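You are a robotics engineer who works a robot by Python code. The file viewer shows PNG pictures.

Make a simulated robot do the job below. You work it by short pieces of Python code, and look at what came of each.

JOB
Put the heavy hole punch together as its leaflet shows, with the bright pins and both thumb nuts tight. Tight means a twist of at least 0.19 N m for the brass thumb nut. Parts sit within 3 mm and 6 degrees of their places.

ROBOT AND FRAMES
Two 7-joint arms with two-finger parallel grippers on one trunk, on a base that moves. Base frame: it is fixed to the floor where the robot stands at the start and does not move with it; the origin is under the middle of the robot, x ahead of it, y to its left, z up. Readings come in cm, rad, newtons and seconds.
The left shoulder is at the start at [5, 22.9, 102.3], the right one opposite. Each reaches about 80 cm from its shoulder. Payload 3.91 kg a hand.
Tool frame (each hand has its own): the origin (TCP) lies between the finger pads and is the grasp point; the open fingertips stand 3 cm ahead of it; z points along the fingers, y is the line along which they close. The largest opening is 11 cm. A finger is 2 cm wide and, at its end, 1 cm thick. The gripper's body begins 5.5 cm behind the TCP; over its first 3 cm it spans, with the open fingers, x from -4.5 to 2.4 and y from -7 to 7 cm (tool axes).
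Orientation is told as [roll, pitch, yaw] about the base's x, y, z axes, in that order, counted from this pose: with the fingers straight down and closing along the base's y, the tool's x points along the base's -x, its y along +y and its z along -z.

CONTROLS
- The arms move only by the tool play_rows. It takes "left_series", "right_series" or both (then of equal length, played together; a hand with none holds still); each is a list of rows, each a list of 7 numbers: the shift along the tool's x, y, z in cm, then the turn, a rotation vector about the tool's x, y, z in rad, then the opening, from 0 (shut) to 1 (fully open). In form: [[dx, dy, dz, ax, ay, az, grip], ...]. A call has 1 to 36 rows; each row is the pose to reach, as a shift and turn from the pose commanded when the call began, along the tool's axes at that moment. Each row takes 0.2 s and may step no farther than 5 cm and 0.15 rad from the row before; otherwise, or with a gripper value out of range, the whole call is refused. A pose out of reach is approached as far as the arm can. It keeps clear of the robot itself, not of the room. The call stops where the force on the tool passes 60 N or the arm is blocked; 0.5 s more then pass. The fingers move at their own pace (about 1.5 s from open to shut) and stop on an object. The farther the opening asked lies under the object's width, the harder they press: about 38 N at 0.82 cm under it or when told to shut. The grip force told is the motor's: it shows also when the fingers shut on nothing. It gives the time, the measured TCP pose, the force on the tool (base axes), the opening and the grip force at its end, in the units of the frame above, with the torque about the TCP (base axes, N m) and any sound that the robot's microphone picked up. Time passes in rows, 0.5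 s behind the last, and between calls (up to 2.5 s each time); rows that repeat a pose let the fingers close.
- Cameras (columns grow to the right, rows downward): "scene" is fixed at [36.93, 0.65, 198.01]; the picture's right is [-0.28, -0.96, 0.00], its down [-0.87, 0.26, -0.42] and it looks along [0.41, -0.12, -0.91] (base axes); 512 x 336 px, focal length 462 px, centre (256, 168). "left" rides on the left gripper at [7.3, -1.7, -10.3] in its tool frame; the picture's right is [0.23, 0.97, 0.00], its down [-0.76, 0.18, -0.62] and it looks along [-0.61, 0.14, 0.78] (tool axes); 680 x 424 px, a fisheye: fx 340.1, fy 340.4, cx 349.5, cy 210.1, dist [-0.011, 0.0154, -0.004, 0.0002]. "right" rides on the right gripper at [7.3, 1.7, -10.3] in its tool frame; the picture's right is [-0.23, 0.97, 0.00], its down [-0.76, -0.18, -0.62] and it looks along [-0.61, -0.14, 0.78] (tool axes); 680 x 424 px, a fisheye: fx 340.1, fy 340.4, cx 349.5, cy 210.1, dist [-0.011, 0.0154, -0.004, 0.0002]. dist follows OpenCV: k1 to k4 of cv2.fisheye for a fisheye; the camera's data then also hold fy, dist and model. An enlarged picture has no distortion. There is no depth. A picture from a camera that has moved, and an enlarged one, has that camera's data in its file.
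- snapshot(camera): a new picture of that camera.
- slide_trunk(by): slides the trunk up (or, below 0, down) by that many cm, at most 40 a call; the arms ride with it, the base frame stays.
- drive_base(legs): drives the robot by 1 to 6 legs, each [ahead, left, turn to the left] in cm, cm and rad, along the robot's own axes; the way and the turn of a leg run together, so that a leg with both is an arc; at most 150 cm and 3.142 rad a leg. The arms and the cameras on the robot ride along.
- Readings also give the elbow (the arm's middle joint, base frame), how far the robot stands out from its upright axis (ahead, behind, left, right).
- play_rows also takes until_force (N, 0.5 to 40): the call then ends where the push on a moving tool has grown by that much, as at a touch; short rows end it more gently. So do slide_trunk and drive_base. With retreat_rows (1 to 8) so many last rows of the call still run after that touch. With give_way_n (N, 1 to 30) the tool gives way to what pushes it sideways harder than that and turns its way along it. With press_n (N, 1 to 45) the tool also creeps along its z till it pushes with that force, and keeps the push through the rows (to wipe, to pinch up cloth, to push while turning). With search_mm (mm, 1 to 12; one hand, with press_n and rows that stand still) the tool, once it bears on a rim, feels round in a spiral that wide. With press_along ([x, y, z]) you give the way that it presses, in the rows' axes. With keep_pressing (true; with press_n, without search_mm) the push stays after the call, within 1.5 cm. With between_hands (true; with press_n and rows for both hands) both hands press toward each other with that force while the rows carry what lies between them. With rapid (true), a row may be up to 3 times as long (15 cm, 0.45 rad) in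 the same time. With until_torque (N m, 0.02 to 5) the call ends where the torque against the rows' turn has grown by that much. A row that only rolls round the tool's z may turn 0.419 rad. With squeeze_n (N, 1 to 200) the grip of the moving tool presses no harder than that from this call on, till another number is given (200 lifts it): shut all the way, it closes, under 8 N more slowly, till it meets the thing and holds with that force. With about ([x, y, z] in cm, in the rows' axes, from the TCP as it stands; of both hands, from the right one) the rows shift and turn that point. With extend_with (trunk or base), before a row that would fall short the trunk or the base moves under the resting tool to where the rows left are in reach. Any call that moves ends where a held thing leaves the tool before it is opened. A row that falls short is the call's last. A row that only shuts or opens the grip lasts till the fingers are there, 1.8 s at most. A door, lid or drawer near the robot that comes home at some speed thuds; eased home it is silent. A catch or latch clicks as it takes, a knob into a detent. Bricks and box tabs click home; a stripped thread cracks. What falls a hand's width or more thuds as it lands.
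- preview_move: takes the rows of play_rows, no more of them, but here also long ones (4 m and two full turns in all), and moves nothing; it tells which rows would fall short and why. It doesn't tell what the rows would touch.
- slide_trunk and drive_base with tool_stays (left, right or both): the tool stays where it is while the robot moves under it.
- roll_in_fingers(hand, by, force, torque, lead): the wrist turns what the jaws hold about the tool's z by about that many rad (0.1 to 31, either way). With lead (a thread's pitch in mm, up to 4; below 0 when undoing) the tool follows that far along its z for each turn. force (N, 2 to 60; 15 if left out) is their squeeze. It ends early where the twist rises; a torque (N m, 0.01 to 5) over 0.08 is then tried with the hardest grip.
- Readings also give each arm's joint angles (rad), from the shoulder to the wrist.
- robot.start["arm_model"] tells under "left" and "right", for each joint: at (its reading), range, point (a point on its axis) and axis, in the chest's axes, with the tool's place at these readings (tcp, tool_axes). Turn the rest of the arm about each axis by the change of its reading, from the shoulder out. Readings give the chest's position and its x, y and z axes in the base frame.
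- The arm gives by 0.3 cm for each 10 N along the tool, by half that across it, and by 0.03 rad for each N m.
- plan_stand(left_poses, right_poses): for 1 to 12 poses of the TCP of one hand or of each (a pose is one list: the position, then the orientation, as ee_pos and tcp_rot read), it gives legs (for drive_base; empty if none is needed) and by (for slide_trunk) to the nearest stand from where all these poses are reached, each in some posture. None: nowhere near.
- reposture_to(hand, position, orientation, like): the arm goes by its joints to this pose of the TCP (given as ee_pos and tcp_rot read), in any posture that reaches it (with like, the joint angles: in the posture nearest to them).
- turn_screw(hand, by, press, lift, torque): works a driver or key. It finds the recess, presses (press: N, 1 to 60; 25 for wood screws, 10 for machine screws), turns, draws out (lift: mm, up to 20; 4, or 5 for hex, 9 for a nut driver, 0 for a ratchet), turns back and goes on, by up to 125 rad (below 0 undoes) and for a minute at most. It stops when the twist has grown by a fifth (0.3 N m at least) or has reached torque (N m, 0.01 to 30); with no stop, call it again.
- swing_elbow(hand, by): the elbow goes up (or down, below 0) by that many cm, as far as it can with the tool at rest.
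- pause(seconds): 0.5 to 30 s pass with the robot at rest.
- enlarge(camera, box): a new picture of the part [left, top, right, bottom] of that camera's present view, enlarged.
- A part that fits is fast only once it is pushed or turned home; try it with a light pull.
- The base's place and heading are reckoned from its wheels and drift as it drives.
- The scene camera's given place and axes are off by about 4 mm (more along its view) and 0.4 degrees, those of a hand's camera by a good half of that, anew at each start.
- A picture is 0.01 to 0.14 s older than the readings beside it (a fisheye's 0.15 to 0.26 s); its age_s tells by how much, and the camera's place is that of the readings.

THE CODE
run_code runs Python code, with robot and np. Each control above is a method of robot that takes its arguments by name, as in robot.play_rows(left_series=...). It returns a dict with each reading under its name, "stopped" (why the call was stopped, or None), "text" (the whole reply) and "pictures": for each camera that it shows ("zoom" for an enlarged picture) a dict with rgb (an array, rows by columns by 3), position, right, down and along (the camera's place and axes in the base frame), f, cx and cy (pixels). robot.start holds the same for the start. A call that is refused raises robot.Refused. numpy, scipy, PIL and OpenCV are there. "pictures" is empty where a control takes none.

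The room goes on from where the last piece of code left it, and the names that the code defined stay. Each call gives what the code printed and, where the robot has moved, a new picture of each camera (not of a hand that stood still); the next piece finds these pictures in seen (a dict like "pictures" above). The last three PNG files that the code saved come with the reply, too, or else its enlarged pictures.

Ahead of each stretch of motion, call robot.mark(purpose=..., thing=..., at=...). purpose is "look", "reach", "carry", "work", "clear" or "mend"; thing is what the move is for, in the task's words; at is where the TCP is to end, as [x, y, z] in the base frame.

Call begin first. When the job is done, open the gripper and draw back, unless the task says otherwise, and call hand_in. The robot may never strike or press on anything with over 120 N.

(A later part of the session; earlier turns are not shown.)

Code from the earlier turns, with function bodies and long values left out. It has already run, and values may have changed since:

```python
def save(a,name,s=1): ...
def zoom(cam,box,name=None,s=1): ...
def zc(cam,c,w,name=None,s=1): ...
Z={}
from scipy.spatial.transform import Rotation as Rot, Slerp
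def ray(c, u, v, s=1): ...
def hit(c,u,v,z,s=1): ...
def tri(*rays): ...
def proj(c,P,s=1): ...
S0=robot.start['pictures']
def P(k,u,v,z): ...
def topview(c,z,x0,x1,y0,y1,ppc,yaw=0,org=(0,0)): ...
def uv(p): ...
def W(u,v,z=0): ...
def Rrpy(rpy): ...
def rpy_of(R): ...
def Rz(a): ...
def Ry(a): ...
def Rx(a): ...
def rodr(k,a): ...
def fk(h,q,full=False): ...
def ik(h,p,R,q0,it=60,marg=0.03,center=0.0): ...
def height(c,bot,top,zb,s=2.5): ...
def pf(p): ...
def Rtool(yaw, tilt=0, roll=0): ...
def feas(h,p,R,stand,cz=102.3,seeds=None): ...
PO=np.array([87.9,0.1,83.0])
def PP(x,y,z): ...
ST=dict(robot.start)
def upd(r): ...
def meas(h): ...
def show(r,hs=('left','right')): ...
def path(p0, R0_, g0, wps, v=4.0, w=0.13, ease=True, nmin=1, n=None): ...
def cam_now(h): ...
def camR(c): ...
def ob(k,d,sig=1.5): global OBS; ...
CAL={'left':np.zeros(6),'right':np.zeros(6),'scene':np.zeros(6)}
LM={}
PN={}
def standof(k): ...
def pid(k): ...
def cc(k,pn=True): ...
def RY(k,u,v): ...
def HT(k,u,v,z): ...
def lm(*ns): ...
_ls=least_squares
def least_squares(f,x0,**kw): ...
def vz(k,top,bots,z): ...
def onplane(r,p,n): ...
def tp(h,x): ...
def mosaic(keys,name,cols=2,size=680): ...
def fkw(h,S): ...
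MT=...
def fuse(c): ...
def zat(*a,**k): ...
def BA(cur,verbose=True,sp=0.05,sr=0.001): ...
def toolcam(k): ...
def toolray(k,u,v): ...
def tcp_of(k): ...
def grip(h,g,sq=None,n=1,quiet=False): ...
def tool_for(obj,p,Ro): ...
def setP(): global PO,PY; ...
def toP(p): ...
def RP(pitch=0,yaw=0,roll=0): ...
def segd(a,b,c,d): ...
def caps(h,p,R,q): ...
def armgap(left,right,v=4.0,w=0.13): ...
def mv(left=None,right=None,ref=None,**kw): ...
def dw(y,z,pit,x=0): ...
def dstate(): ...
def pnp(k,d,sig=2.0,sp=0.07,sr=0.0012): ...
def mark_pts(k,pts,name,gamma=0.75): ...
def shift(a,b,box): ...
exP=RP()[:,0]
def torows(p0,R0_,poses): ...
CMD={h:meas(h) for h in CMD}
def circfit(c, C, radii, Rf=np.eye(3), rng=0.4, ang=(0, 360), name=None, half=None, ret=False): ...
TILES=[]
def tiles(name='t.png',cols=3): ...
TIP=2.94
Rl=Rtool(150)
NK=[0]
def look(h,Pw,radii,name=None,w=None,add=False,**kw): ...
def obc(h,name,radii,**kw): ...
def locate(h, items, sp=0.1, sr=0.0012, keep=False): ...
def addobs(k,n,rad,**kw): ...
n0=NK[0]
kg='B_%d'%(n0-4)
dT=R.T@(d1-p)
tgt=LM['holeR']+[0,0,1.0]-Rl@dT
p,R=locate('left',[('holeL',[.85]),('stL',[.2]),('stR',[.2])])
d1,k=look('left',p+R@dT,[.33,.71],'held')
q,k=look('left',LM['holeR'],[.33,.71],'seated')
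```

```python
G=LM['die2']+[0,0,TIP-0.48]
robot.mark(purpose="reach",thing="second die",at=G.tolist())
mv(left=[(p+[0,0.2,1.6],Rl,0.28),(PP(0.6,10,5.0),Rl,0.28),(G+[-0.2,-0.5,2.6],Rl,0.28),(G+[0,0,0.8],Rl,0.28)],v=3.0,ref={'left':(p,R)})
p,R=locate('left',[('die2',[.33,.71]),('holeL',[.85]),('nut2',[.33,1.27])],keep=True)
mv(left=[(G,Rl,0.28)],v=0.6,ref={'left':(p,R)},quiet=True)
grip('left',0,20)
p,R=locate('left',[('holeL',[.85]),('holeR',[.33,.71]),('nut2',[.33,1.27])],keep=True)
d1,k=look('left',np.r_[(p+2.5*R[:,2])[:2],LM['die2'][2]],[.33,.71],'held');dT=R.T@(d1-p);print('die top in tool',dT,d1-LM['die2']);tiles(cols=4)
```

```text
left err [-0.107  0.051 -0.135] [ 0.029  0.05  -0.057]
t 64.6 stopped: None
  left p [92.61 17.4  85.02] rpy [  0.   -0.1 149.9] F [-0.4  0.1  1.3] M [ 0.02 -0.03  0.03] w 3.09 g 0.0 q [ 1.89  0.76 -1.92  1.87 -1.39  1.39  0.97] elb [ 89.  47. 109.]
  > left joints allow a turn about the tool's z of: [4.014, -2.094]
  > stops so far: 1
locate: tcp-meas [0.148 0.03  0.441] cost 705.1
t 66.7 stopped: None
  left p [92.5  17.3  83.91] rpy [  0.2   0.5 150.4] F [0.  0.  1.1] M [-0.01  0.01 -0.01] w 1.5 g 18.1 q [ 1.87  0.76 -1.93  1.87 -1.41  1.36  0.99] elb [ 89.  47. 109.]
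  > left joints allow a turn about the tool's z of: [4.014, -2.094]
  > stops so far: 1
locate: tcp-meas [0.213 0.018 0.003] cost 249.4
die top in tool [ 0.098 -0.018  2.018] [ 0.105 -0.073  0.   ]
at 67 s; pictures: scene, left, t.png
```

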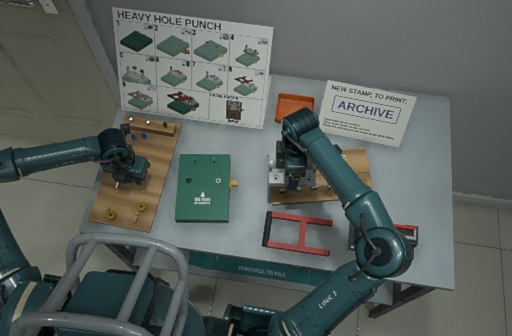

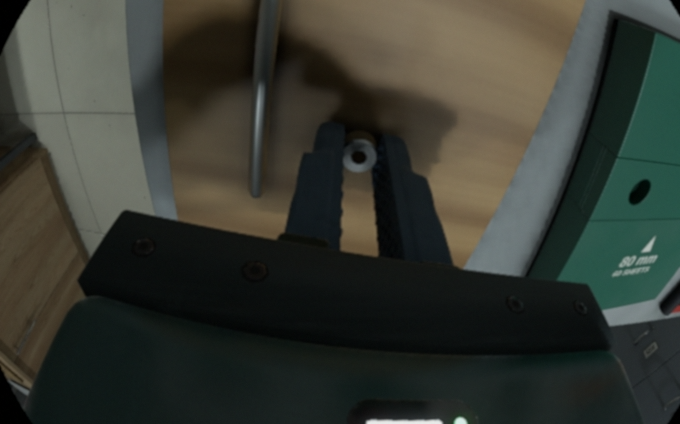

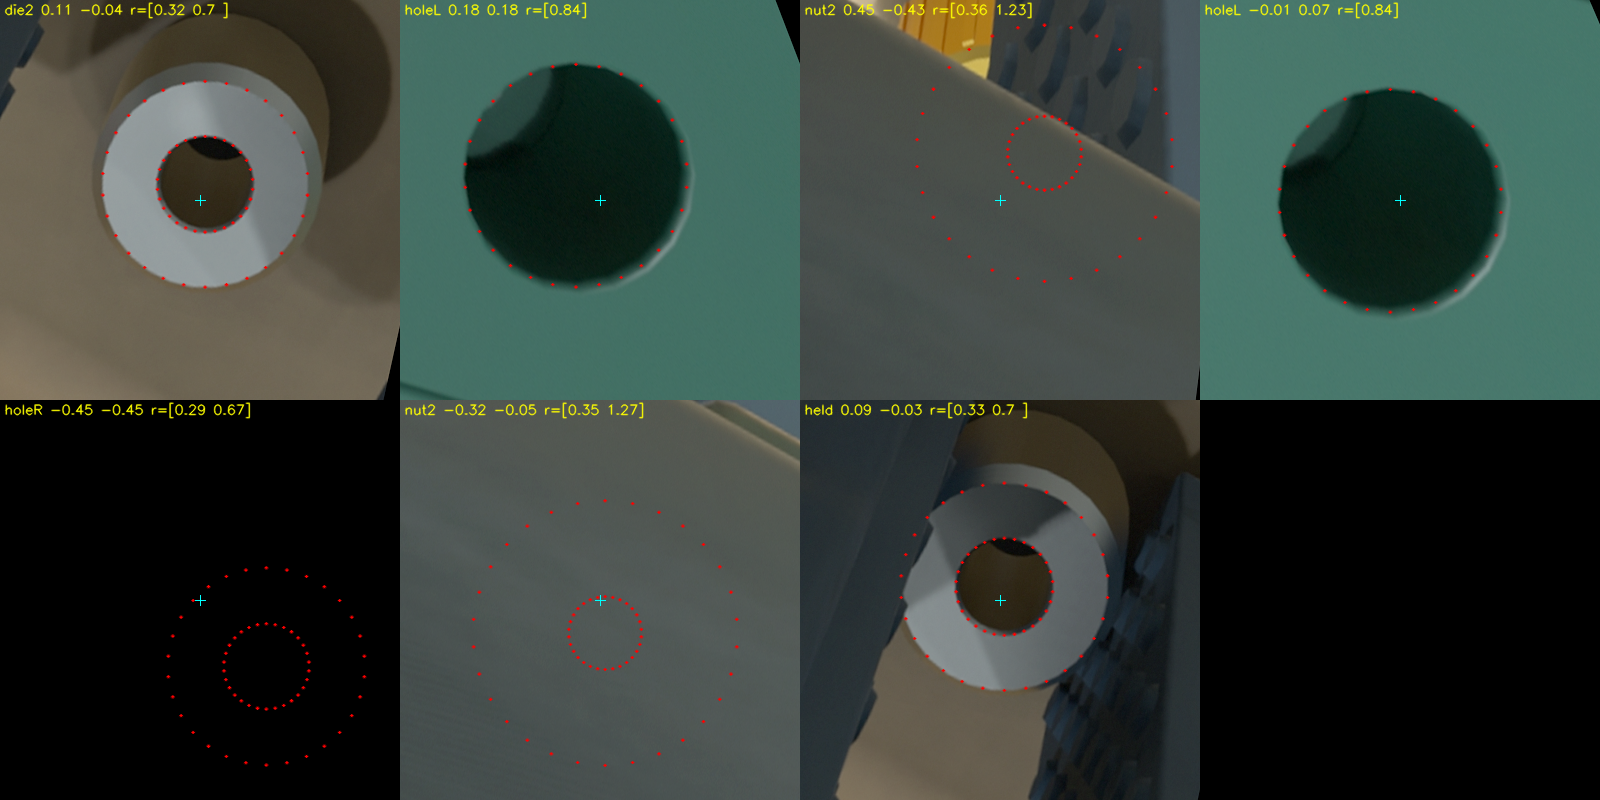

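```python
def visible(h,X,m=12):
    p,R=meas(h);t,M=MT[h];x=R.T@(X-p)
    c=dict(S0[h],position=t,right=M[:,0],down=M[:,1],along=M[:,2]);u,v=proj(c,x)[0]
    edge=(212+(u-125)*0.165) if h=='left' else (287-(u-130)*0.14)
    return m<u<680-m and -15<v<edge-m
_locate=locate
def locate(h,items,maxcost=40,**kw):
    it=[a for a in items if visible(h,LM[a[0]] if isinstance(a[0],str) else np.array(a[0]))];D=[]
    sp=kw.get('sp',0.1);sr=kw.get('sr',0.0012)
    for n,rad in it:
        X=LM[n] if isinstance(n,str) else np.array(n)
        if not D: PN.pop(pid(zat(h,X,100,'B_tmp') and 'B_tmp'),None)
        p,k=look(h,X,rad,n if isinstance(n,str) else '',rng=kw.get('rng',0.35));c=cc(k);d=camR(c).T@(p-c['position']);D.append((X,d/np.linalg.norm(d)))
    Rc=camR(Z[k])
    def res(x):
        e=CAL[h]+x;o=[]
        for X,d in D:
            Q=((X-Z[k]['position'])@Rc-e[:3])@Rot.from_rotvec(e[3:]).as_matrix();o.append((Q/np.linalg.norm(Q)-d)/0.0009)
        return np.r_[np.ravel(o),x/([sp]*3+[sr]*3)]
    s=_ls(res,np.zeros(6))
    if 2*s.cost>maxcost: tiles(cols=4);raise RuntimeError('locate failed, cost %.0f'%(2*s.cost))
    PN[pid(k)]=s.x;p,R=tcp_of(k);print('locate',len(D),'tcp-meas',p-meas(h)[0],'cost %.1f'%(2*s.cost))
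    if not kw.get('keep'): del TILES[-len(it):]
    return p,R
p,R=locate('left',[('holeL',[.85])])
zat('left',LM['sBl'],260,'B_g2');mark_pts('B_g2',[LM[n] for n in('sBl','sFl','bBL','bFL','tri','holeL')],'a.png');print(p,p[2]-TIP)
```

```text
locate 1 tcp-meas [ 0.08  -0.047  0.053] cost 0.3
[92.58  17.253 83.963] 81.02310806380555
at 67 s; pictures: a.png
```

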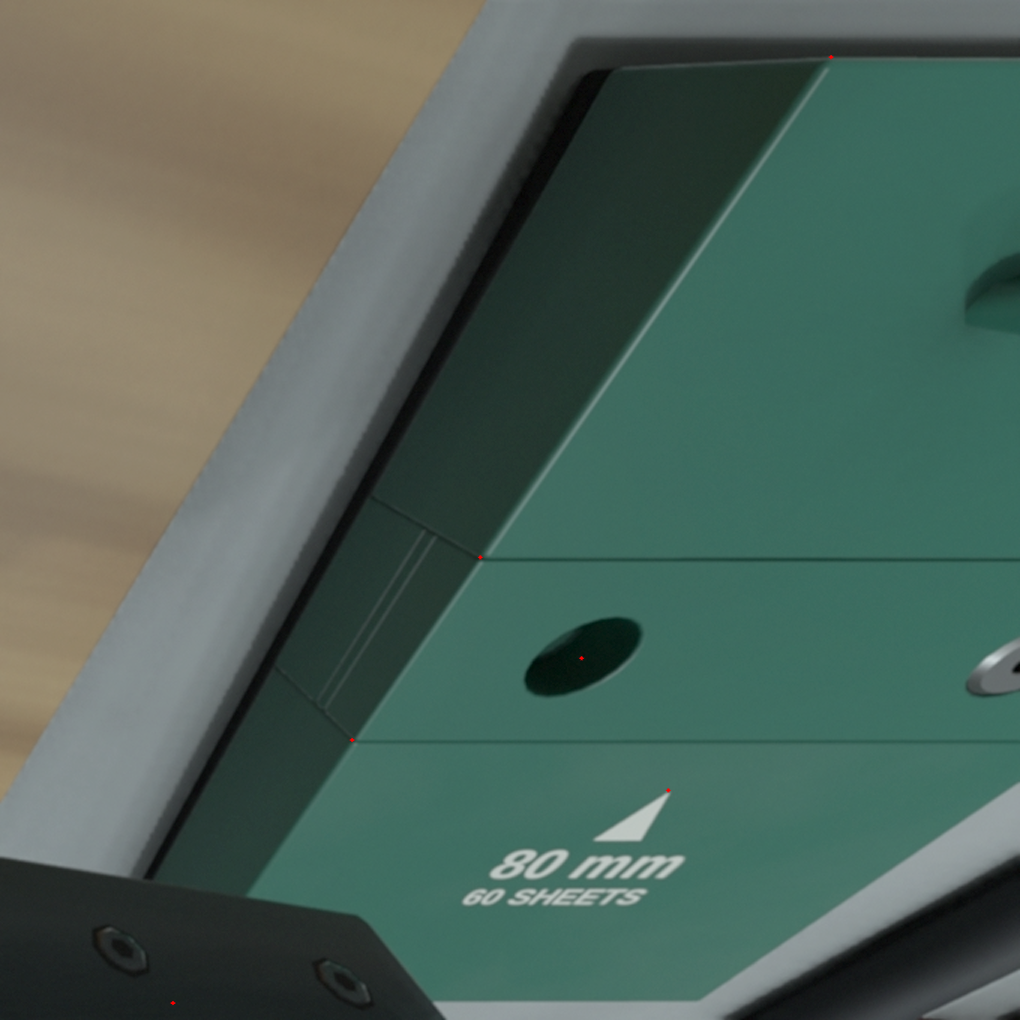

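```python
d1,k=look('left',np.r_[(p+2.5*R[:,2])[:2],LM['die2'][2]],[.33,.71],'held');TILES.clear()
G=d1+[0,0,TIP-0.48]
robot.mark(purpose="mend",thing="second die",at=G.tolist())
grip('left',0.2,quiet=True)
mv(left=[(G,Rl,0.2)],v=0.6,ref={'left':(p,R)},quiet=True)
grip('left',0,20)
p,R=locate('left',[('holeL',[.85])]);print(p-G)
d1,k=look('left',np.r_[(p+2.5*R[:,2])[:2],LM['die2'][2]],[.33,.71],'held');dT=R.T@(d1-p);print('die top in tool',dT)
assert 2.3<dT[2]<2.65 and 1.4<ST['left_width']<1.65
tgt=LM['holeL']+[0,0,1.0]-Rl@dT
robot.mark(purpose="carry",thing="second die",at=(tgt-[0,0,0.3]).tolist())
mv(left=[(p+[0,0,2.0],Rl,0),(PP(0.4,11,5.2),Rl,0),(tgt+[0.1,0.5,1.5],Rl,0),(tgt+[0,0,0.35],Rl,0)],v=2.4,ref={'left':(p,R)})
BASEF=[('holeR',[.33,.71]),('stL',[.2]),('stR',[.2])]
p,R=locate('left',BASEF,keep=True)
d1,k=look('left',p+R@dT,[.33,.71],'held');print('die bottom - pocket',d1+R[:,2]-LM['holeL']);tiles(cols=5)
```

```text
t 68.6 stopped: None
  left p [92.75 17.26 84.45] rpy [ -0.2   0.4 150.1] F [ 0.7 -0.6  1.9] M [-0.01 -0.03  0.02] w 1.53 g 17.3 q [ 1.87  0.76 -1.92  1.87 -1.41  1.38  0.98] elb [ 89.  47. 109.]
  > left joints allow a turn about the tool's z of: [4.014, -2.094]
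  > stops so far: 1
locate 1 tcp-meas [ 0.048 -0.046 -0.034] cost 0.8
[ 0.14  -0.005  0.061]
die top in tool [-0.131 -0.003  2.52 ]
left err [-0.239  0.006  0.042] [-0.191  0.242  0.001]
t 71.0 stopped: None
  left p [87.67  3.06 86.97] rpy [  0.3  -0.1 150. ] F [0.5 0.1 0.5] M [-0.03  0.01 -0.03] w 1.52 g 17.4 q [ 1.86  0.31 -1.83  1.59 -1.29  1.4   1.14] elb [ 89.  33. 111.]
  > left joints allow a turn about the tool's z of: [4.189, -1.92]
  > stops so far: 1
locate 3 tcp-meas [0.025 0.105 0.312] cost 15.1
die bottom - pocket [-0.236  0.102  0.705]
at 71 s; pictures: scene, left, t.png
```

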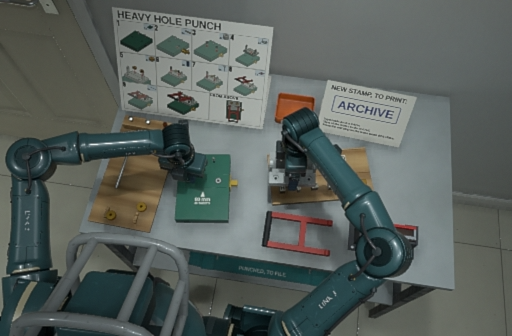

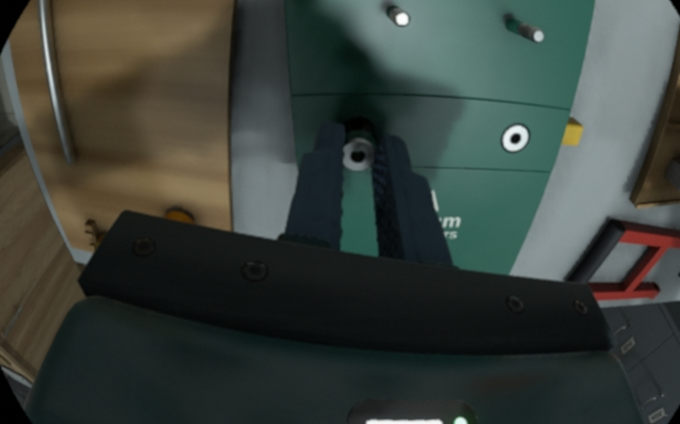

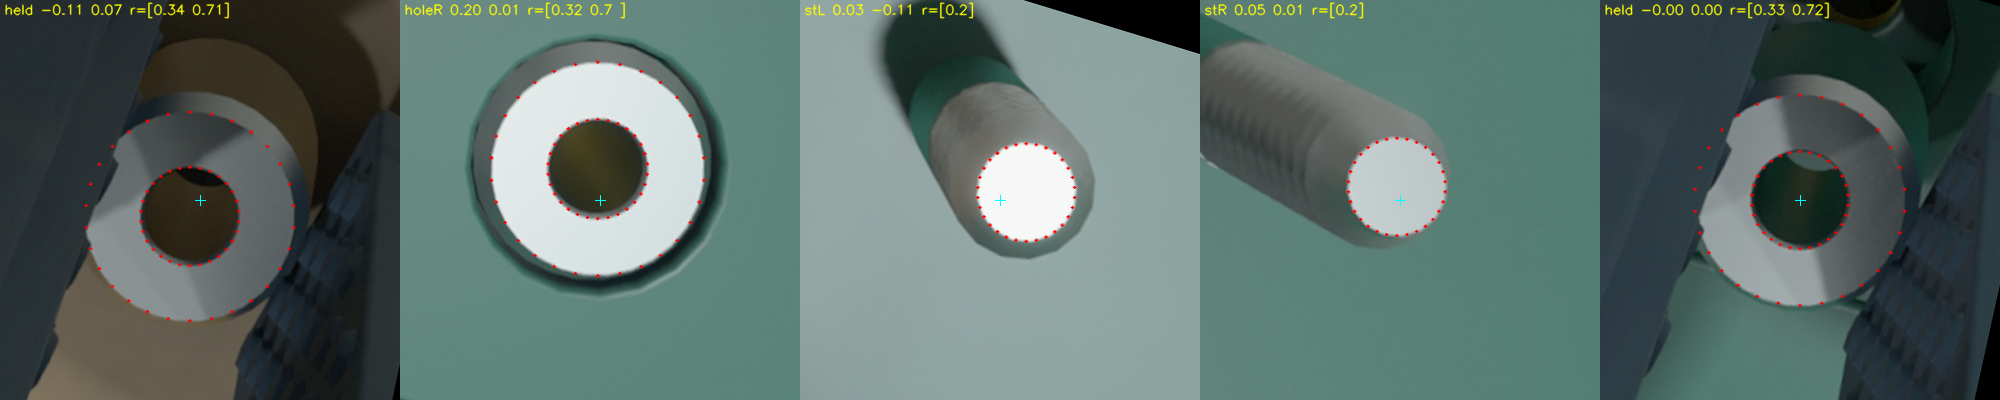

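```python
mv(left=[(tgt+[0,0,0.3],Rl,0),(tgt-[0,0,0.3],Rl,0)],v=0.17,ease=False,until_force=3,ref={'left':(p,R)})
p,R=locate('left',BASEF,keep=True)
d1,k=look('left',p+R@dT,[.33,.71],'held');e=d1+R[:,2]-LM['holeL'];print('die bottom - pocket',e);tiles(cols=4)
```

```text
left err [-0.029 -0.004  0.112] [ 0.191 -0.242  0.058]
t 72.7 stopped: stopped in row 6 (left hand): the force on the tool changed by as much as was asked; the commanded pose now lies on the row's line, as far along as the tool got
  left p [87.88  3.05 86.39] rpy [ -0.3   0.1 150.1] F [-0.7  1.3  0.3] M [ 0.    0.   -0.04] w 1.52 g 17.0 q [ 1.86  0.3  -1.84  1.58 -1.3   1.4   1.14] elb [ 89.  33. 110.]
  > left joints allow a turn about the tool's z of: [4.189, -1.92]
  > stops so far: 1
  > stopped in row 6 (left hand): the force on the tool changed by as much as was asked; the commanded pose now lies on the row's line, as far along as the tool got
locate 3 tcp-meas [ 0.109 -0.047  0.107] cost 2.8
die bottom - pocket [ 0.088 -0.04  -0.082]
at 73 s; pictures: scene, left, t.png
```

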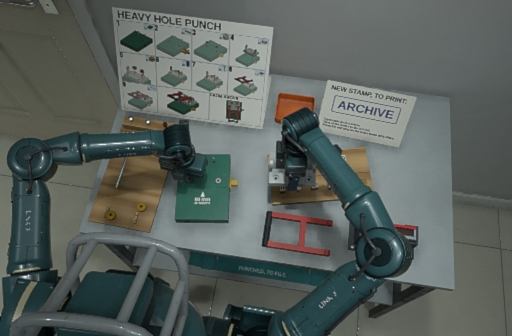

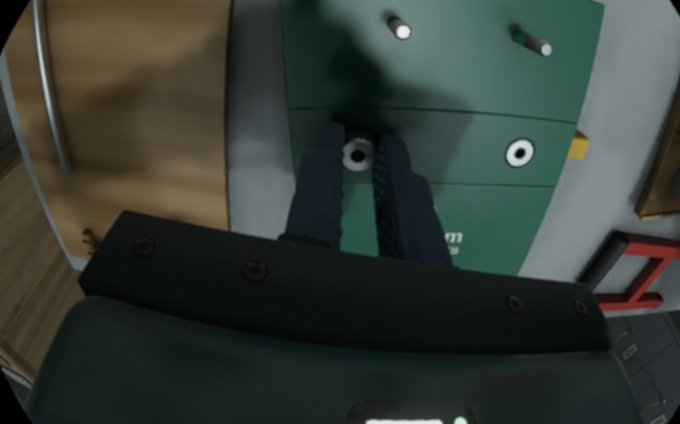

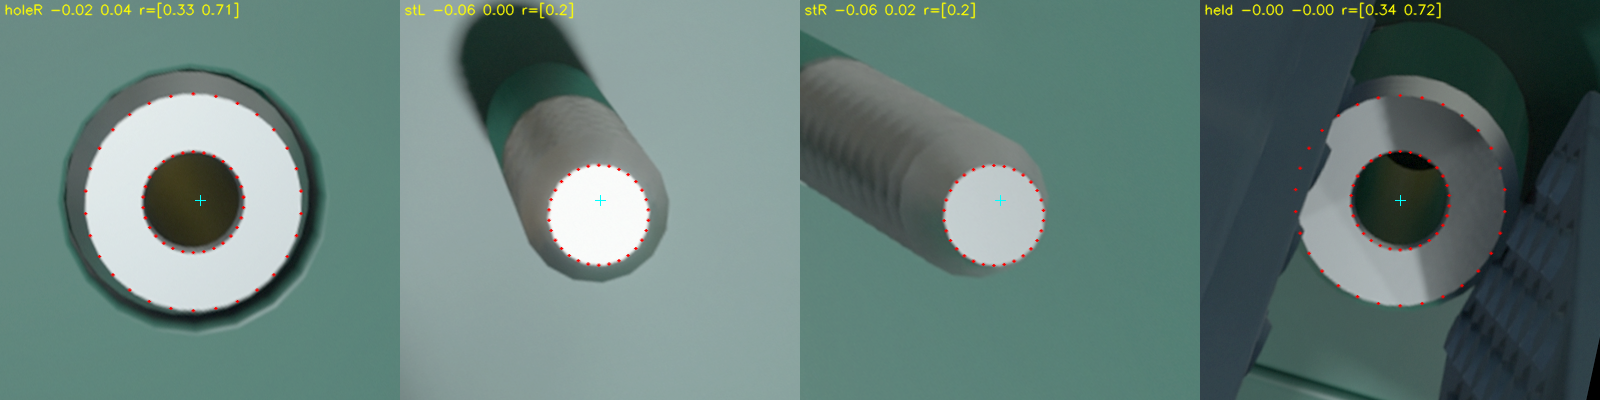

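```python
q=p+[-0.11,0.06,0]
mv(left=[(q+[0,0,0.02],R,0),(q-[0,0,0.36],R,0)],v=0.1,ease=False,until_force=4,ref={'left':(p,R)})
p,R=locate('left',BASEF)
d1,k=look('left',p+R@dT,[.33,.71],'held');e=d1+R[:,2]-LM['holeL'];print('die bottom - pocket',e)
if e[2]<-0.28:
    robot.mark(purpose="clear",thing="second die",at=(p+[0,0,2]).tolist())
    grip('left',0.28)
    q,k=look('left',LM['holeL'],[.33,.71],'seated');print(q-LM['holeL'])
tiles()
```

```text
left err [-0.049 -0.103  0.243] [-0.085 -0.14  -0.041]
t 74.8 stopped: stopped in row 8 (left hand): the force on the tool changed by as much as was asked; the commanded pose now lies on the row's line, as far along as the tool got
  left p [87.83  2.96 86.38] rpy [ -0.3   0.2 150.1] F [-1.   0.4  0.1] M [ 0.03  0.01 -0.02] w 1.52 g 18.8 q [ 1.86  0.3  -1.84  1.58 -1.3   1.39  1.15] elb [ 89.  33. 110.]
  > left joints allow a turn about the tool's z of: [4.189, -1.92]
  > stops so far: 1
  > stopped in row 8 (left hand): the force on the tool changed by as much as was asked; the commanded pose now lies on the row's line, as far along as the tool got
locate 3 tcp-meas [0.075 0.028 0.028] cost 2.8
die bottom - pocket [-0.005 -0.051 -0.171]
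at 75 s; pictures: scene, t.png
```

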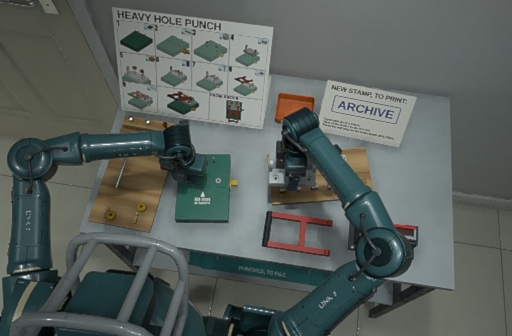

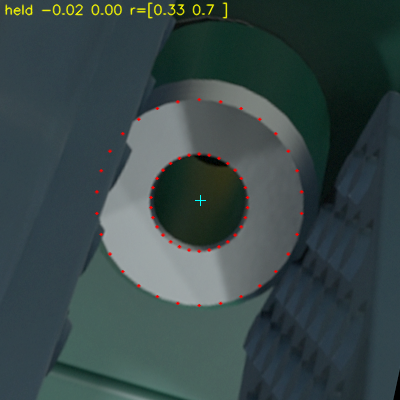

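```python
q=p+[-0.08,0.11,0]
mv(left=[(q+[0,0,0.08],R,0),(q-[0,0,0.3],R,0)],v=0.1,ease=False,until_force=4,ref={'left':(p,R)})
p,R=locate('left',BASEF)
d1,k=look('left',p+R@dT,[.33,.71],'held');e=d1+R[:,2]-LM['holeL'];print('die bottom - pocket',e)
if e[2]<-0.38:
    robot.mark(purpose="clear",thing="second die",at=(p+[0,0,2]).tolist())
    grip('left',0.28)
    q,k=look('left',LM['holeL'],[.33,.71],'seated');print(q-LM['holeL'])
tiles()
```

```text
left err [-0.075  0.052  0.002] [-0.055 -0.12   0.06 ]
t 76.9 stopped: None
  left p [87.75  3.15 86.11] rpy [ -0.3   0.3 150.2] F [ 1.5 -0.5  0.6] M [ 0.02 -0.07  0.  ] w 1.52 g 18.8 q [ 1.85  0.31 -1.84  1.59 -1.31  1.39  1.15] elb [ 89.  33. 110.]
  > left joints allow a turn about the tool's z of: [4.189, -1.92]
  > stops so far: 1
locate 3 tcp-meas [ 0.117 -0.091  0.116] cost 5.5
die bottom - pocket [-0.034  0.021 -0.353]
at 77 s; pictures: scene, t.png
```

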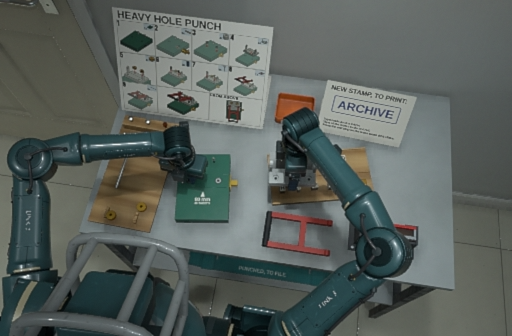

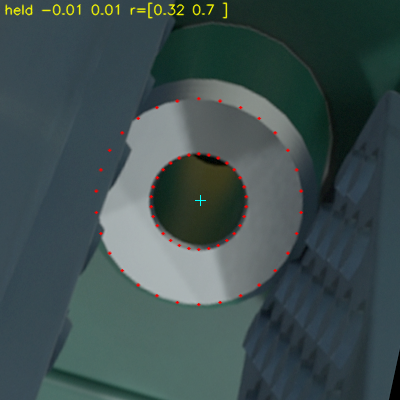

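```python
mv(left=[(p+[0.03,-0.01,-0.18],R,0)],v=0.1,ease=False,until_force=3,ref={'left':(p,R)},quiet=True)
robot.mark(purpose="clear",thing="second die",at=(p+[0,0,2]).tolist())
grip('left',0.28)
p,R=locate('left',BASEF)
q,k=look('left',LM['holeL'],[.33,.71],'seated');print(q-LM['holeL']);tiles()
zat('right',tp('right',[0,0,1.5]),380,'B_rh0');mosaic(['B_rh0'],'a.png',1,1020)
```

```text
t 78.2 stopped: None
  left p [87.89  3.23 86.09] rpy [ -0.2   0.2 150.3] F [1.5 2.3 3.6] M [ 0.04  0.   -0.01] w 3.04 g 0.1 q [ 1.85  0.31 -1.85  1.59 -1.31  1.39  1.15] elb [ 89.  33. 110.]
  > left joints allow a turn about the tool's z of: [4.189, -1.92]
  > stops so far: 1
locate 3 tcp-meas [ 0.074 -0.013 -0.041] cost 3.0
[-0.01  0.06  0.  ]
at 78 s; pictures: scene, left, t.png, a.png
```

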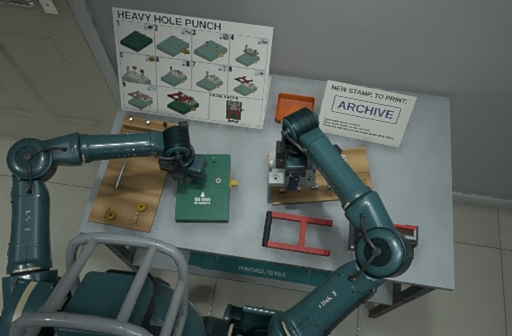

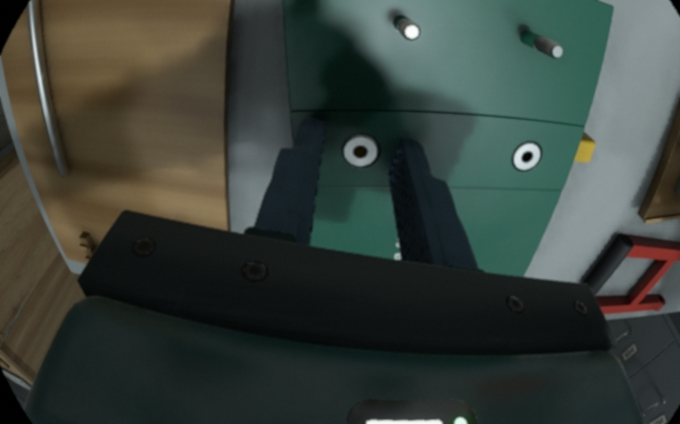

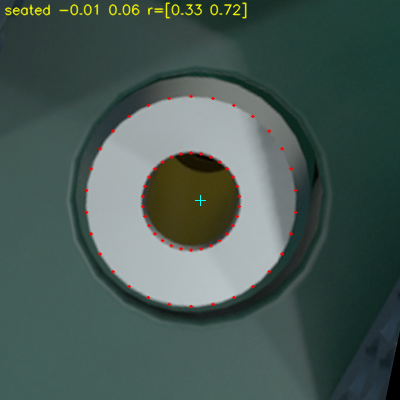

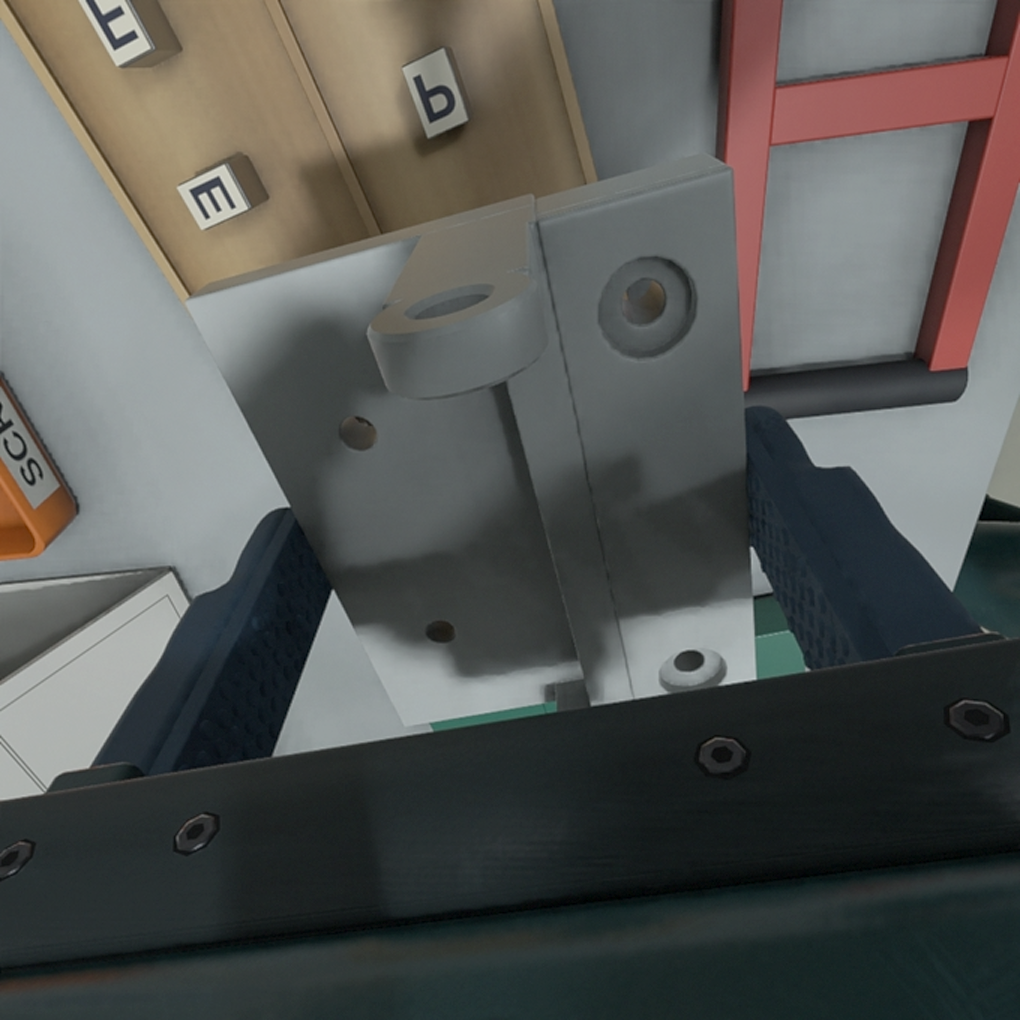

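```python
CMD['left']=(p-[0,0,0.08],R)
e=LM['hc2']-LM['hc1']+LM['hc3']-LM['hc4']+LM['hpB']-LM['hpA'];Rh0=Rz(np.arctan2(e[1],e[0])-np.pi/2);oh=(LM['hpA']+LM['hpB'])/2;oh[2]=LM['hA'][2]-1.0
HM={n:Rh0.T@(LM[n]-oh) for n in('hA','hB','hpA','hpB','hc1','hc2','hc3','hc4')}
for n in HM: print(n,HM[n])
pa,Ra=tcp_of('A_r_h3');Ht0=(Ra.T@(oh-pa),Ra.T@Rh0);print(Ht0[0],np.degrees(Rot.from_matrix(Ht0[1]).as_euler('xyz')))
def objfit(k,model,obs,init,sp=(.1,.1,.1),sr=(.02,.02,.02),sig=1.2):
    def pose(x): return init[0]+x[:3],Rot.from_rotvec(x[3:]).as_matrix()@init[1]
    def res(x):
        t,R=pose(x);o=[]
        for n,q in obs.items():
            kk=q[2] if len(q)>2 else k;o.append((proj(toolcam(kk),t+R@model[n],Z[kk]['s'])[0]-q[:2])/(sig if kk==k else Z[kk]['f']*Z[kk]['s']*0.0008))
        return np.r_[np.ravel(o),x/np.r_[sp,sr]]
    s=_ls(res,np.zeros(6));print('objfit',s.x[:3],np.degrees(s.x[3:]),'cost %.1f'%(2*s.cost));return pose(s.x)
def headfit(init,extra={},k0='B_rh0'):
    zat('right',tp('right',[0,0,1.5]),100,'B_tmp');p,R=tcp_of('B_tmp');obs=dict(extra)
    for n,r in(('hA',[.34]),('hB',[.34]),('hpA',[.78]),('hpB',[.78])):
        q,k=look('right',p+R@(init[0]+init[1]@HM[n]),r,n,rng=0.2,ang=(0,360) if n!='hpB' else (110,400));obs[n]=tuple(proj(cc(k),q,Z[k]['s'])[0])+(k,)
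    return objfit(k0,HM,obs,init)
Ht=headfit(Ht0,{'hc1':(186,301),'hc4':(733,169),'hc2':(404,726)});tiles(cols=4)
for q in[(770,610),(800,730),(860,755),(925,1015),(258,632),(225,765),(160,955)]: print(onplane(toolray('A_l_i5',*q),np.array([0.95,0,0]),np.array([1.,0,0])))
print('eye',Rh0.T@(tri(RY('A_r_h2',456,293),RY('A_l_head',728,366),RY('head',373,341))[0]-oh),Rh0.T@(tri(RY('A_r_h1',588,640),RY('A_l_head',410,396),RY('head',945,253))[0]-oh))
```

```text
hA [ 5.583 -2.567  1.   ]
hB [5.587 2.636 1.004]
hpA [ 0.002 -3.999  2.458]
hpB [-0.002  3.999  2.454]
hc1 [ 7.552 -5.517  0.996]
hc2 [7.547 5.586 0.999]
hc3 [-1.357  5.579  2.458]
hc4 [-1.365 -5.56   2.456]
[-0.016  3.073  3.187] [179.914   0.203 -90.325]
objfit [0.003 0.009 0.049] [ 0.138 -0.015  0.108] cost 3.9
[0.95  2.295 2.646]
[0.95  2.198 0.31 ]
[0.95  2.726 0.084]
[ 0.95   2.469 -3.27 ]
[ 0.95  -2.666  0.106]
[ 0.95  -2.628 -1.873]
[ 0.95  -2.691 -3.947]
eye [ 2.396 -5.584  5.932] [2.403 4.864 5.938]
at 78 s; pictures: t.png
```

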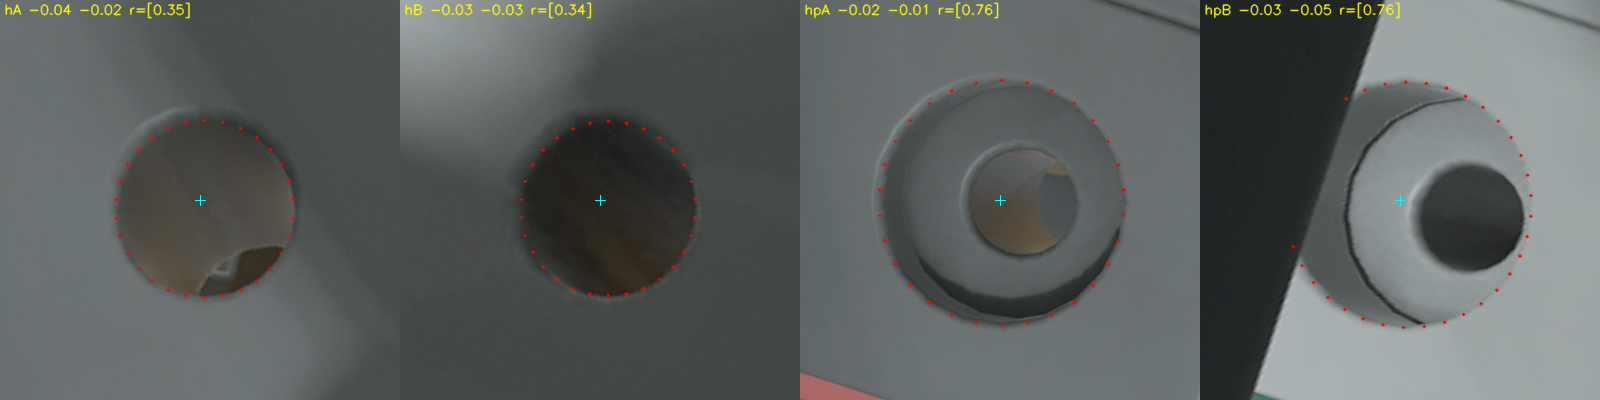

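```python
def hw(z,dx=0,dy=0):
    c=(LM['stL']+LM['stR'])/2;m=(HM['hA']+HM['hB'])/2;o=c-RP()@m;o[2]=PO[2]+z
    return tool_for(Ht,o+RP()@[dx,dy,0],RP())+(0,)
p,R=CMD['left'];Rn=Rtool(160)
wl=[(p+[0,0.2,1.8],R,0.28),(PP(-3,12,6),Rtool(155),0.34),(LM['nut2']+[0,0,5.0],Rn,0.38)]
wr=[(hw(6.5,0,-4)[0],hw(3)[1],0),hw(3.0)]
armgap(wl,wr,v=2.2)
robot.mark(purpose="carry",thing="punch head",at=hw(0)[0].tolist())
mv(left=wl,right=wr,v=2.2)
zat('right',tp('right',[1.5,1.0,3]),420,'B_rh1');mark_pts('B_rh1',[LM[n] for n in('bBR','bBL','sF','sB','tri','triL','triR','bFR','bFL','holeR')],'a.png')
zat('left',LM['stL'],130,'B_lh1');mark_pts('B_lh1',[LM[n] for n in('bBL','sFl','sBl','holeL','stL','stR')],'b.png')
```

```text
gap [14. 12. 10.  9.  9.  9.  8.  7.  7.  6.  5.  5.  5.] q {'left': array([ 1.98,  0.73, -1.89,  2.12, -1.33,  1.39,  1.42]), 'right': array([ 2.05,  0.09, -2.1 ,  1.31, -0.96,  1.29,  2.42])}
left err [ 0.101 -0.106 -0.103] [-0.093 -0.088 -0.374]
right err [-0.012  0.107 -0.096] [-0.226 -0.108  0.078]
t 81.2 stopped: None
  left p [84.4  16.73 87.27] rpy [  0.1   0.1 159.6] F [-0.8 -1.1  0.2] M [ 0.03 -0.02  0.01] w 4.0 g 0.0 q [ 1.98  0.74 -1.89  2.12 -1.34  1.38  1.41] elb [ 88.  46. 111.]
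  right p [89.62 -1.55 89.18] rpy [ 0.2  0.1 73.2] F [ 0.5 -0.5 -5.4] M [ 0.01 -0.02 -0.02] w 9.0 g 37.6 q [ 2.05  0.08 -2.1   1.31 -0.96  1.29  2.42] elb [ 64. -16. 116.]
  > left joints allow a turn about the tool's z of: [4.363, -1.571]
  > right joints allow a turn about the tool's z of: [0.873, -5.411]
  > stops so far: 1
at 81 s; pictures: scene, right, left, a.png, b.png
```

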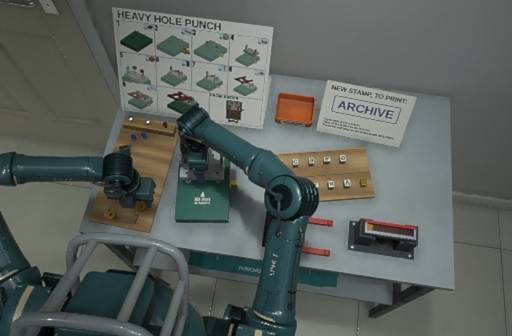

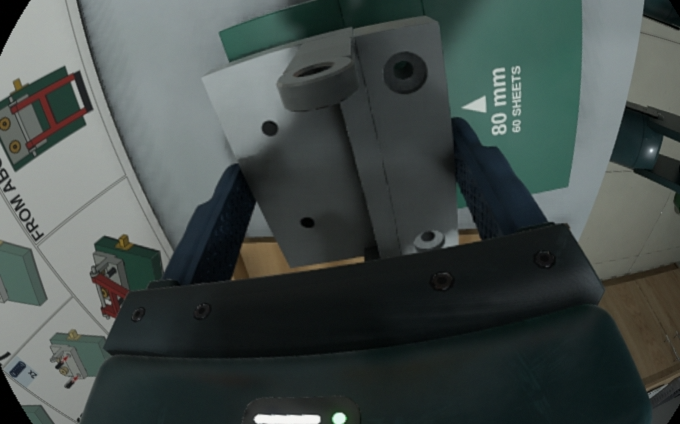

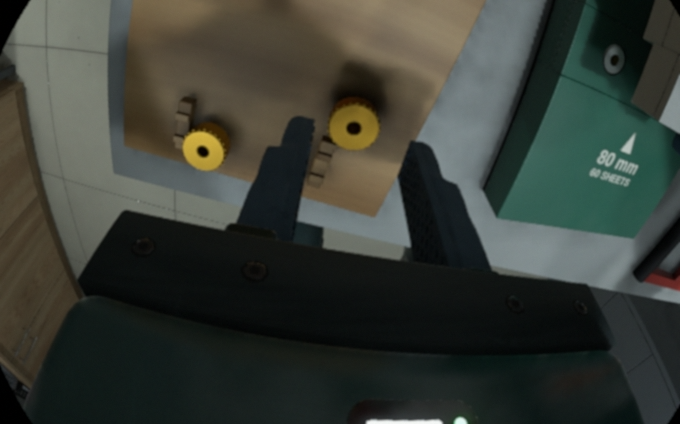

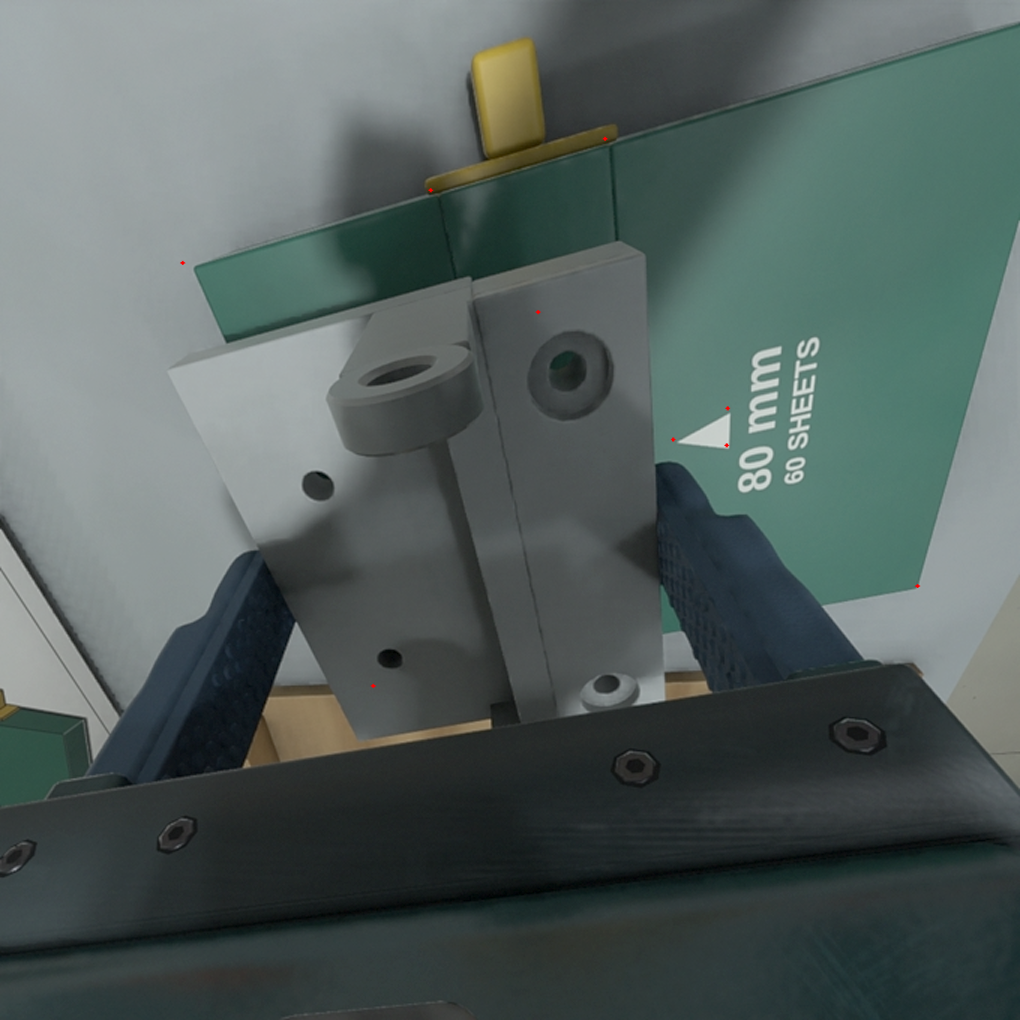

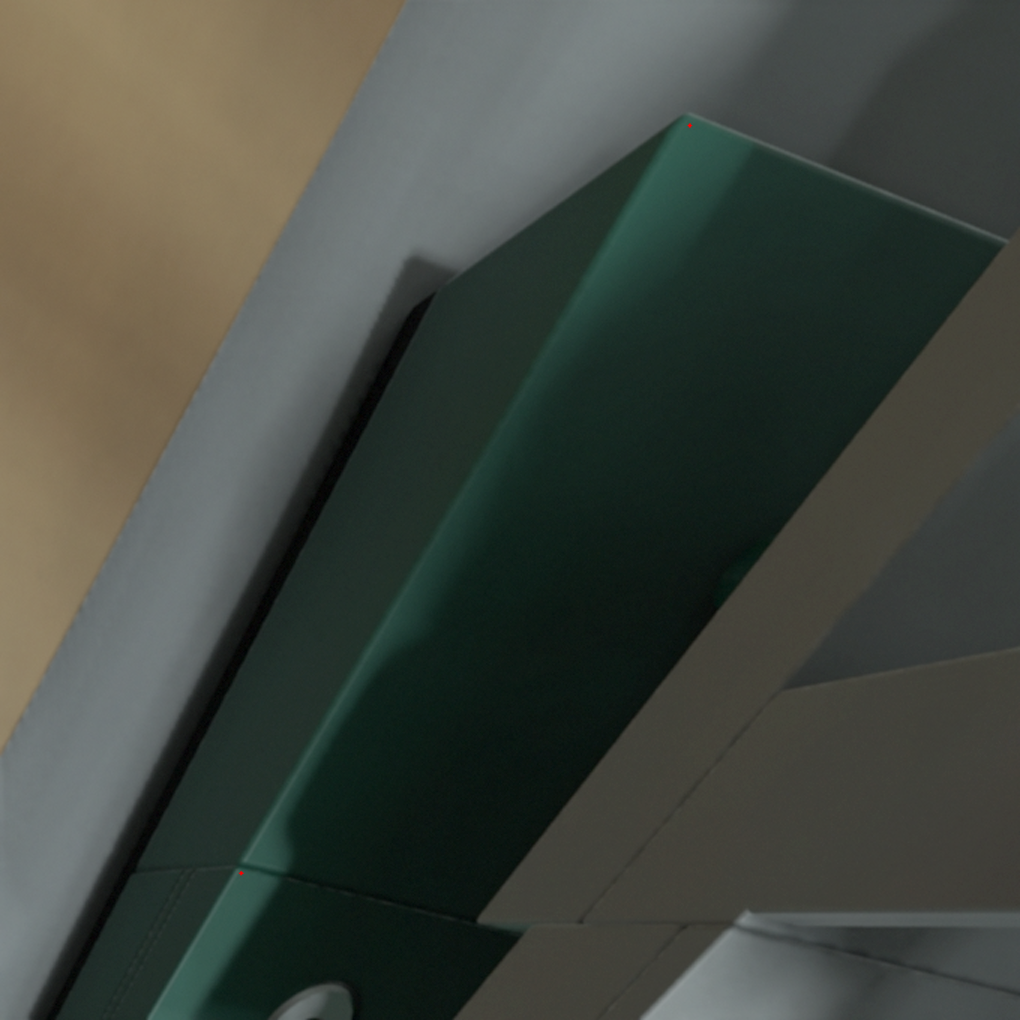

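```python
ob('B_rh1',{'bBR':(194.5,267),'sB':(439,194.5),'sF':(611,145.5),'tri':(677,443),'triR':(731,413),'triL':(730,449),'bFL':(919,588)},1.0)
ob('B_lh1',{'bBL':(690,114),'sBl':(241,864)},3)
obc('left','nut2',[.33,1.27]);obc('left','nut1',[.33,1.27]);tiles()
BA('B',sp=0.09);setP();lm('nut1','nut2','stL','stR')
for n in('bBR','bBL','bFL','bFR','sB','sF','sBl','sFl','tri','stL','stR'): print(n,toP(LM[n]))
def hstate(k):
    p,R=tcp_of(k);o=p+R@Ht[0];Ro=R@Ht[1];print('tcp-meas',p-meas('right')[0],'rot',np.degrees(Rot.from_matrix(RP().T@Ro).as_rotvec()))
    for a,b in(('hA','stR'),('hB','stL')): print(' hole bottom - stud tip (P)',RP().T@(o+Ro@(HM[a]-[0,0,1])-LM[b]))
    return p,R
p,R=hstate('B_rh1')
```

```text
left [-0.311  0.226  0.497] [-0.122 -0.256  0.042] sd [0.02 0.05 0.07] [0.08 0.06 0.06]
right [ 0.159 -0.036 -0.132] [-0.032  0.083  0.073] sd [0.04 0.05 0.07] [0.12 0.12 0.09]
scene [-0.175 -0.061  0.352] [-0.551  0.383 -0.335] sd [0.22 0.25 0.14] [0.11 0.12 0.2 ]
stands {'B': array([0., 0., 0.]), '0': array([0.901, 0.419, 0.003]), 'A': array([0.77 , 0.864, 0.001])} pad [0.976 0.081 2.907] cost 108.5 dof 284 2
PO [86.629 -0.664 83.059] PY -16.79150870114571
  nut1 [84.305 24.984 82.361] ± [0.057 0.053 0.093]
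  nut2 [84.341 16.893 82.363] ± [0.054 0.046 0.093]
  stL [92.763  0.214 85.512] ± [0.049 0.046 0.086]
  stR [91.267 -4.774 85.505] ± [0.051 0.048 0.087]
bBR [ 7.895 -6.928  0.01 ]
bBL [7.941 6.958 0.005]
bFL [-10.933   6.921   0.003]
bFR [-10.917  -6.92    0.005]
sB [ 1.924 -6.931 -0.034]
sF [-1.894 -6.917 -0.046]
sBl [ 1.919  6.949 -0.038]
sFl [-1.902  6.963 -0.048]
tri [-3.158  0.018  0.019]
stL [5.619 2.613 2.453]
stR [ 5.627 -2.594  2.446]
tcp-meas [ 0.057 -0.108  0.059] rot [-0.142 -0.155  0.151]
 hole bottom - stud tip (P) [ 0.076 -0.016  0.53 ]
 hole bottom - stud tip (P) [ 0.074 -0.02   0.514]
at 81 s; pictures: t.png
```

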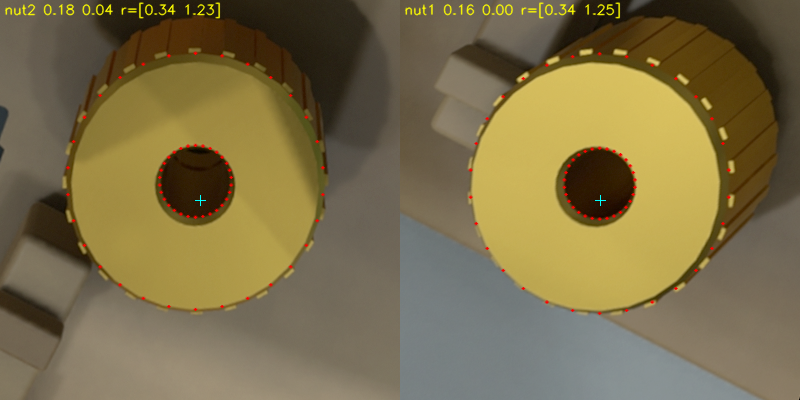

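```python
NUT=[.38,1.17]
n0=NK[0];addobs('B_%d'%(n0-1),'nut2',NUT);addobs('B_%d'%n0,'nut1',NUT);kn='B_%d'%n0
mv(right=[hw(2.7),hw(1.8),hw(-0.25)],v=0.25,ease=False,until_force=4,ref={'right':(p,R)})
p,R=meas('right');print(toP(p+R@Ht[0]))
```

```text
right err [ 0.171 -0.038  1.754] [ 0.068  0.461 -0.226]
t 83.6 stopped: stopped in row 9 (right hand): the force on the tool changed by as much as was asked; the commanded pose now lies on the row's line, as far along as the tool got
  right p [89.79 -1.66 87.78] rpy [ 0.8  0.  72.8] F [-1.3 -0.2 -3.8] M [ 0.05 -0.1   0.03] w 9.0 g 37.9 q [ 2.02  0.08 -2.11  1.31 -0.97  1.26  2.43] elb [ 64. -16. 115.]
  > right joints allow a turn about the tool's z of: [0.873, -5.411]
  > stops so far: 1
  > stopped in row 9 (right hand): the force on the tool changed by as much as was asked; the commanded pose now lies on the row's line, as far along as the tool got
[ 0.187 -0.003  1.529]
at 84 s; pictures: scene, right
```

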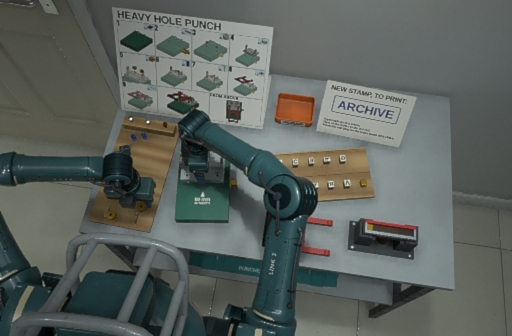

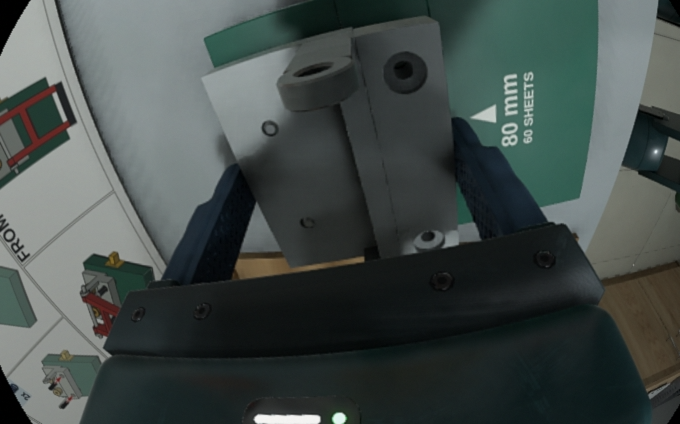

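```python
R2=hw(0)[1]
mv(right=[(p-0.06*exP+[0,0,-0.25],R2,0),(p-0.08*exP+[0,0,-1.8],R2,0)],v=0.2,ease=False,until_force=9,give_way_n=1.5,ref={'right':(p,R)})
p,R=meas('right');print(toP(p+R@Ht[0]))
zat('right',tp('right',[1.5,1.0,3]),420,'B_rh2');mark_pts('B_rh2',[LM[n] for n in('bBR','sF','sB','tri','bFL','stL','stR')],'a.png')
```

```text
right err [-0.133  0.037  0.42 ] [-0.112 -0.323  0.232]
t 86.2 stopped: stopped in row 10 (right hand): the force on the tool changed by as much as was asked; the commanded pose now lies on the row's line, as far along as the tool got
  right p [89.58 -1.6  86.4 ] rpy [ 0.  -0.1 73.2] F [-0.7 -0.3 -1.8] M [ 0.    0.04 -0.02] w 9.0 g 38.1 q [ 2.01  0.08 -2.12  1.34 -0.99  1.23  2.44] elb [ 65. -15. 115.]
  > right joints allow a turn about the tool's z of: [0.873, -5.411]
  > stops so far: 1
  > stopped in row 10 (right hand): the force on the tool changed by as much as was asked; the commanded pose now lies on the row's line, as far along as the tool got
[ 0.014 -0.028  0.106]
at 86 s; pictures: scene, right, a.png
```

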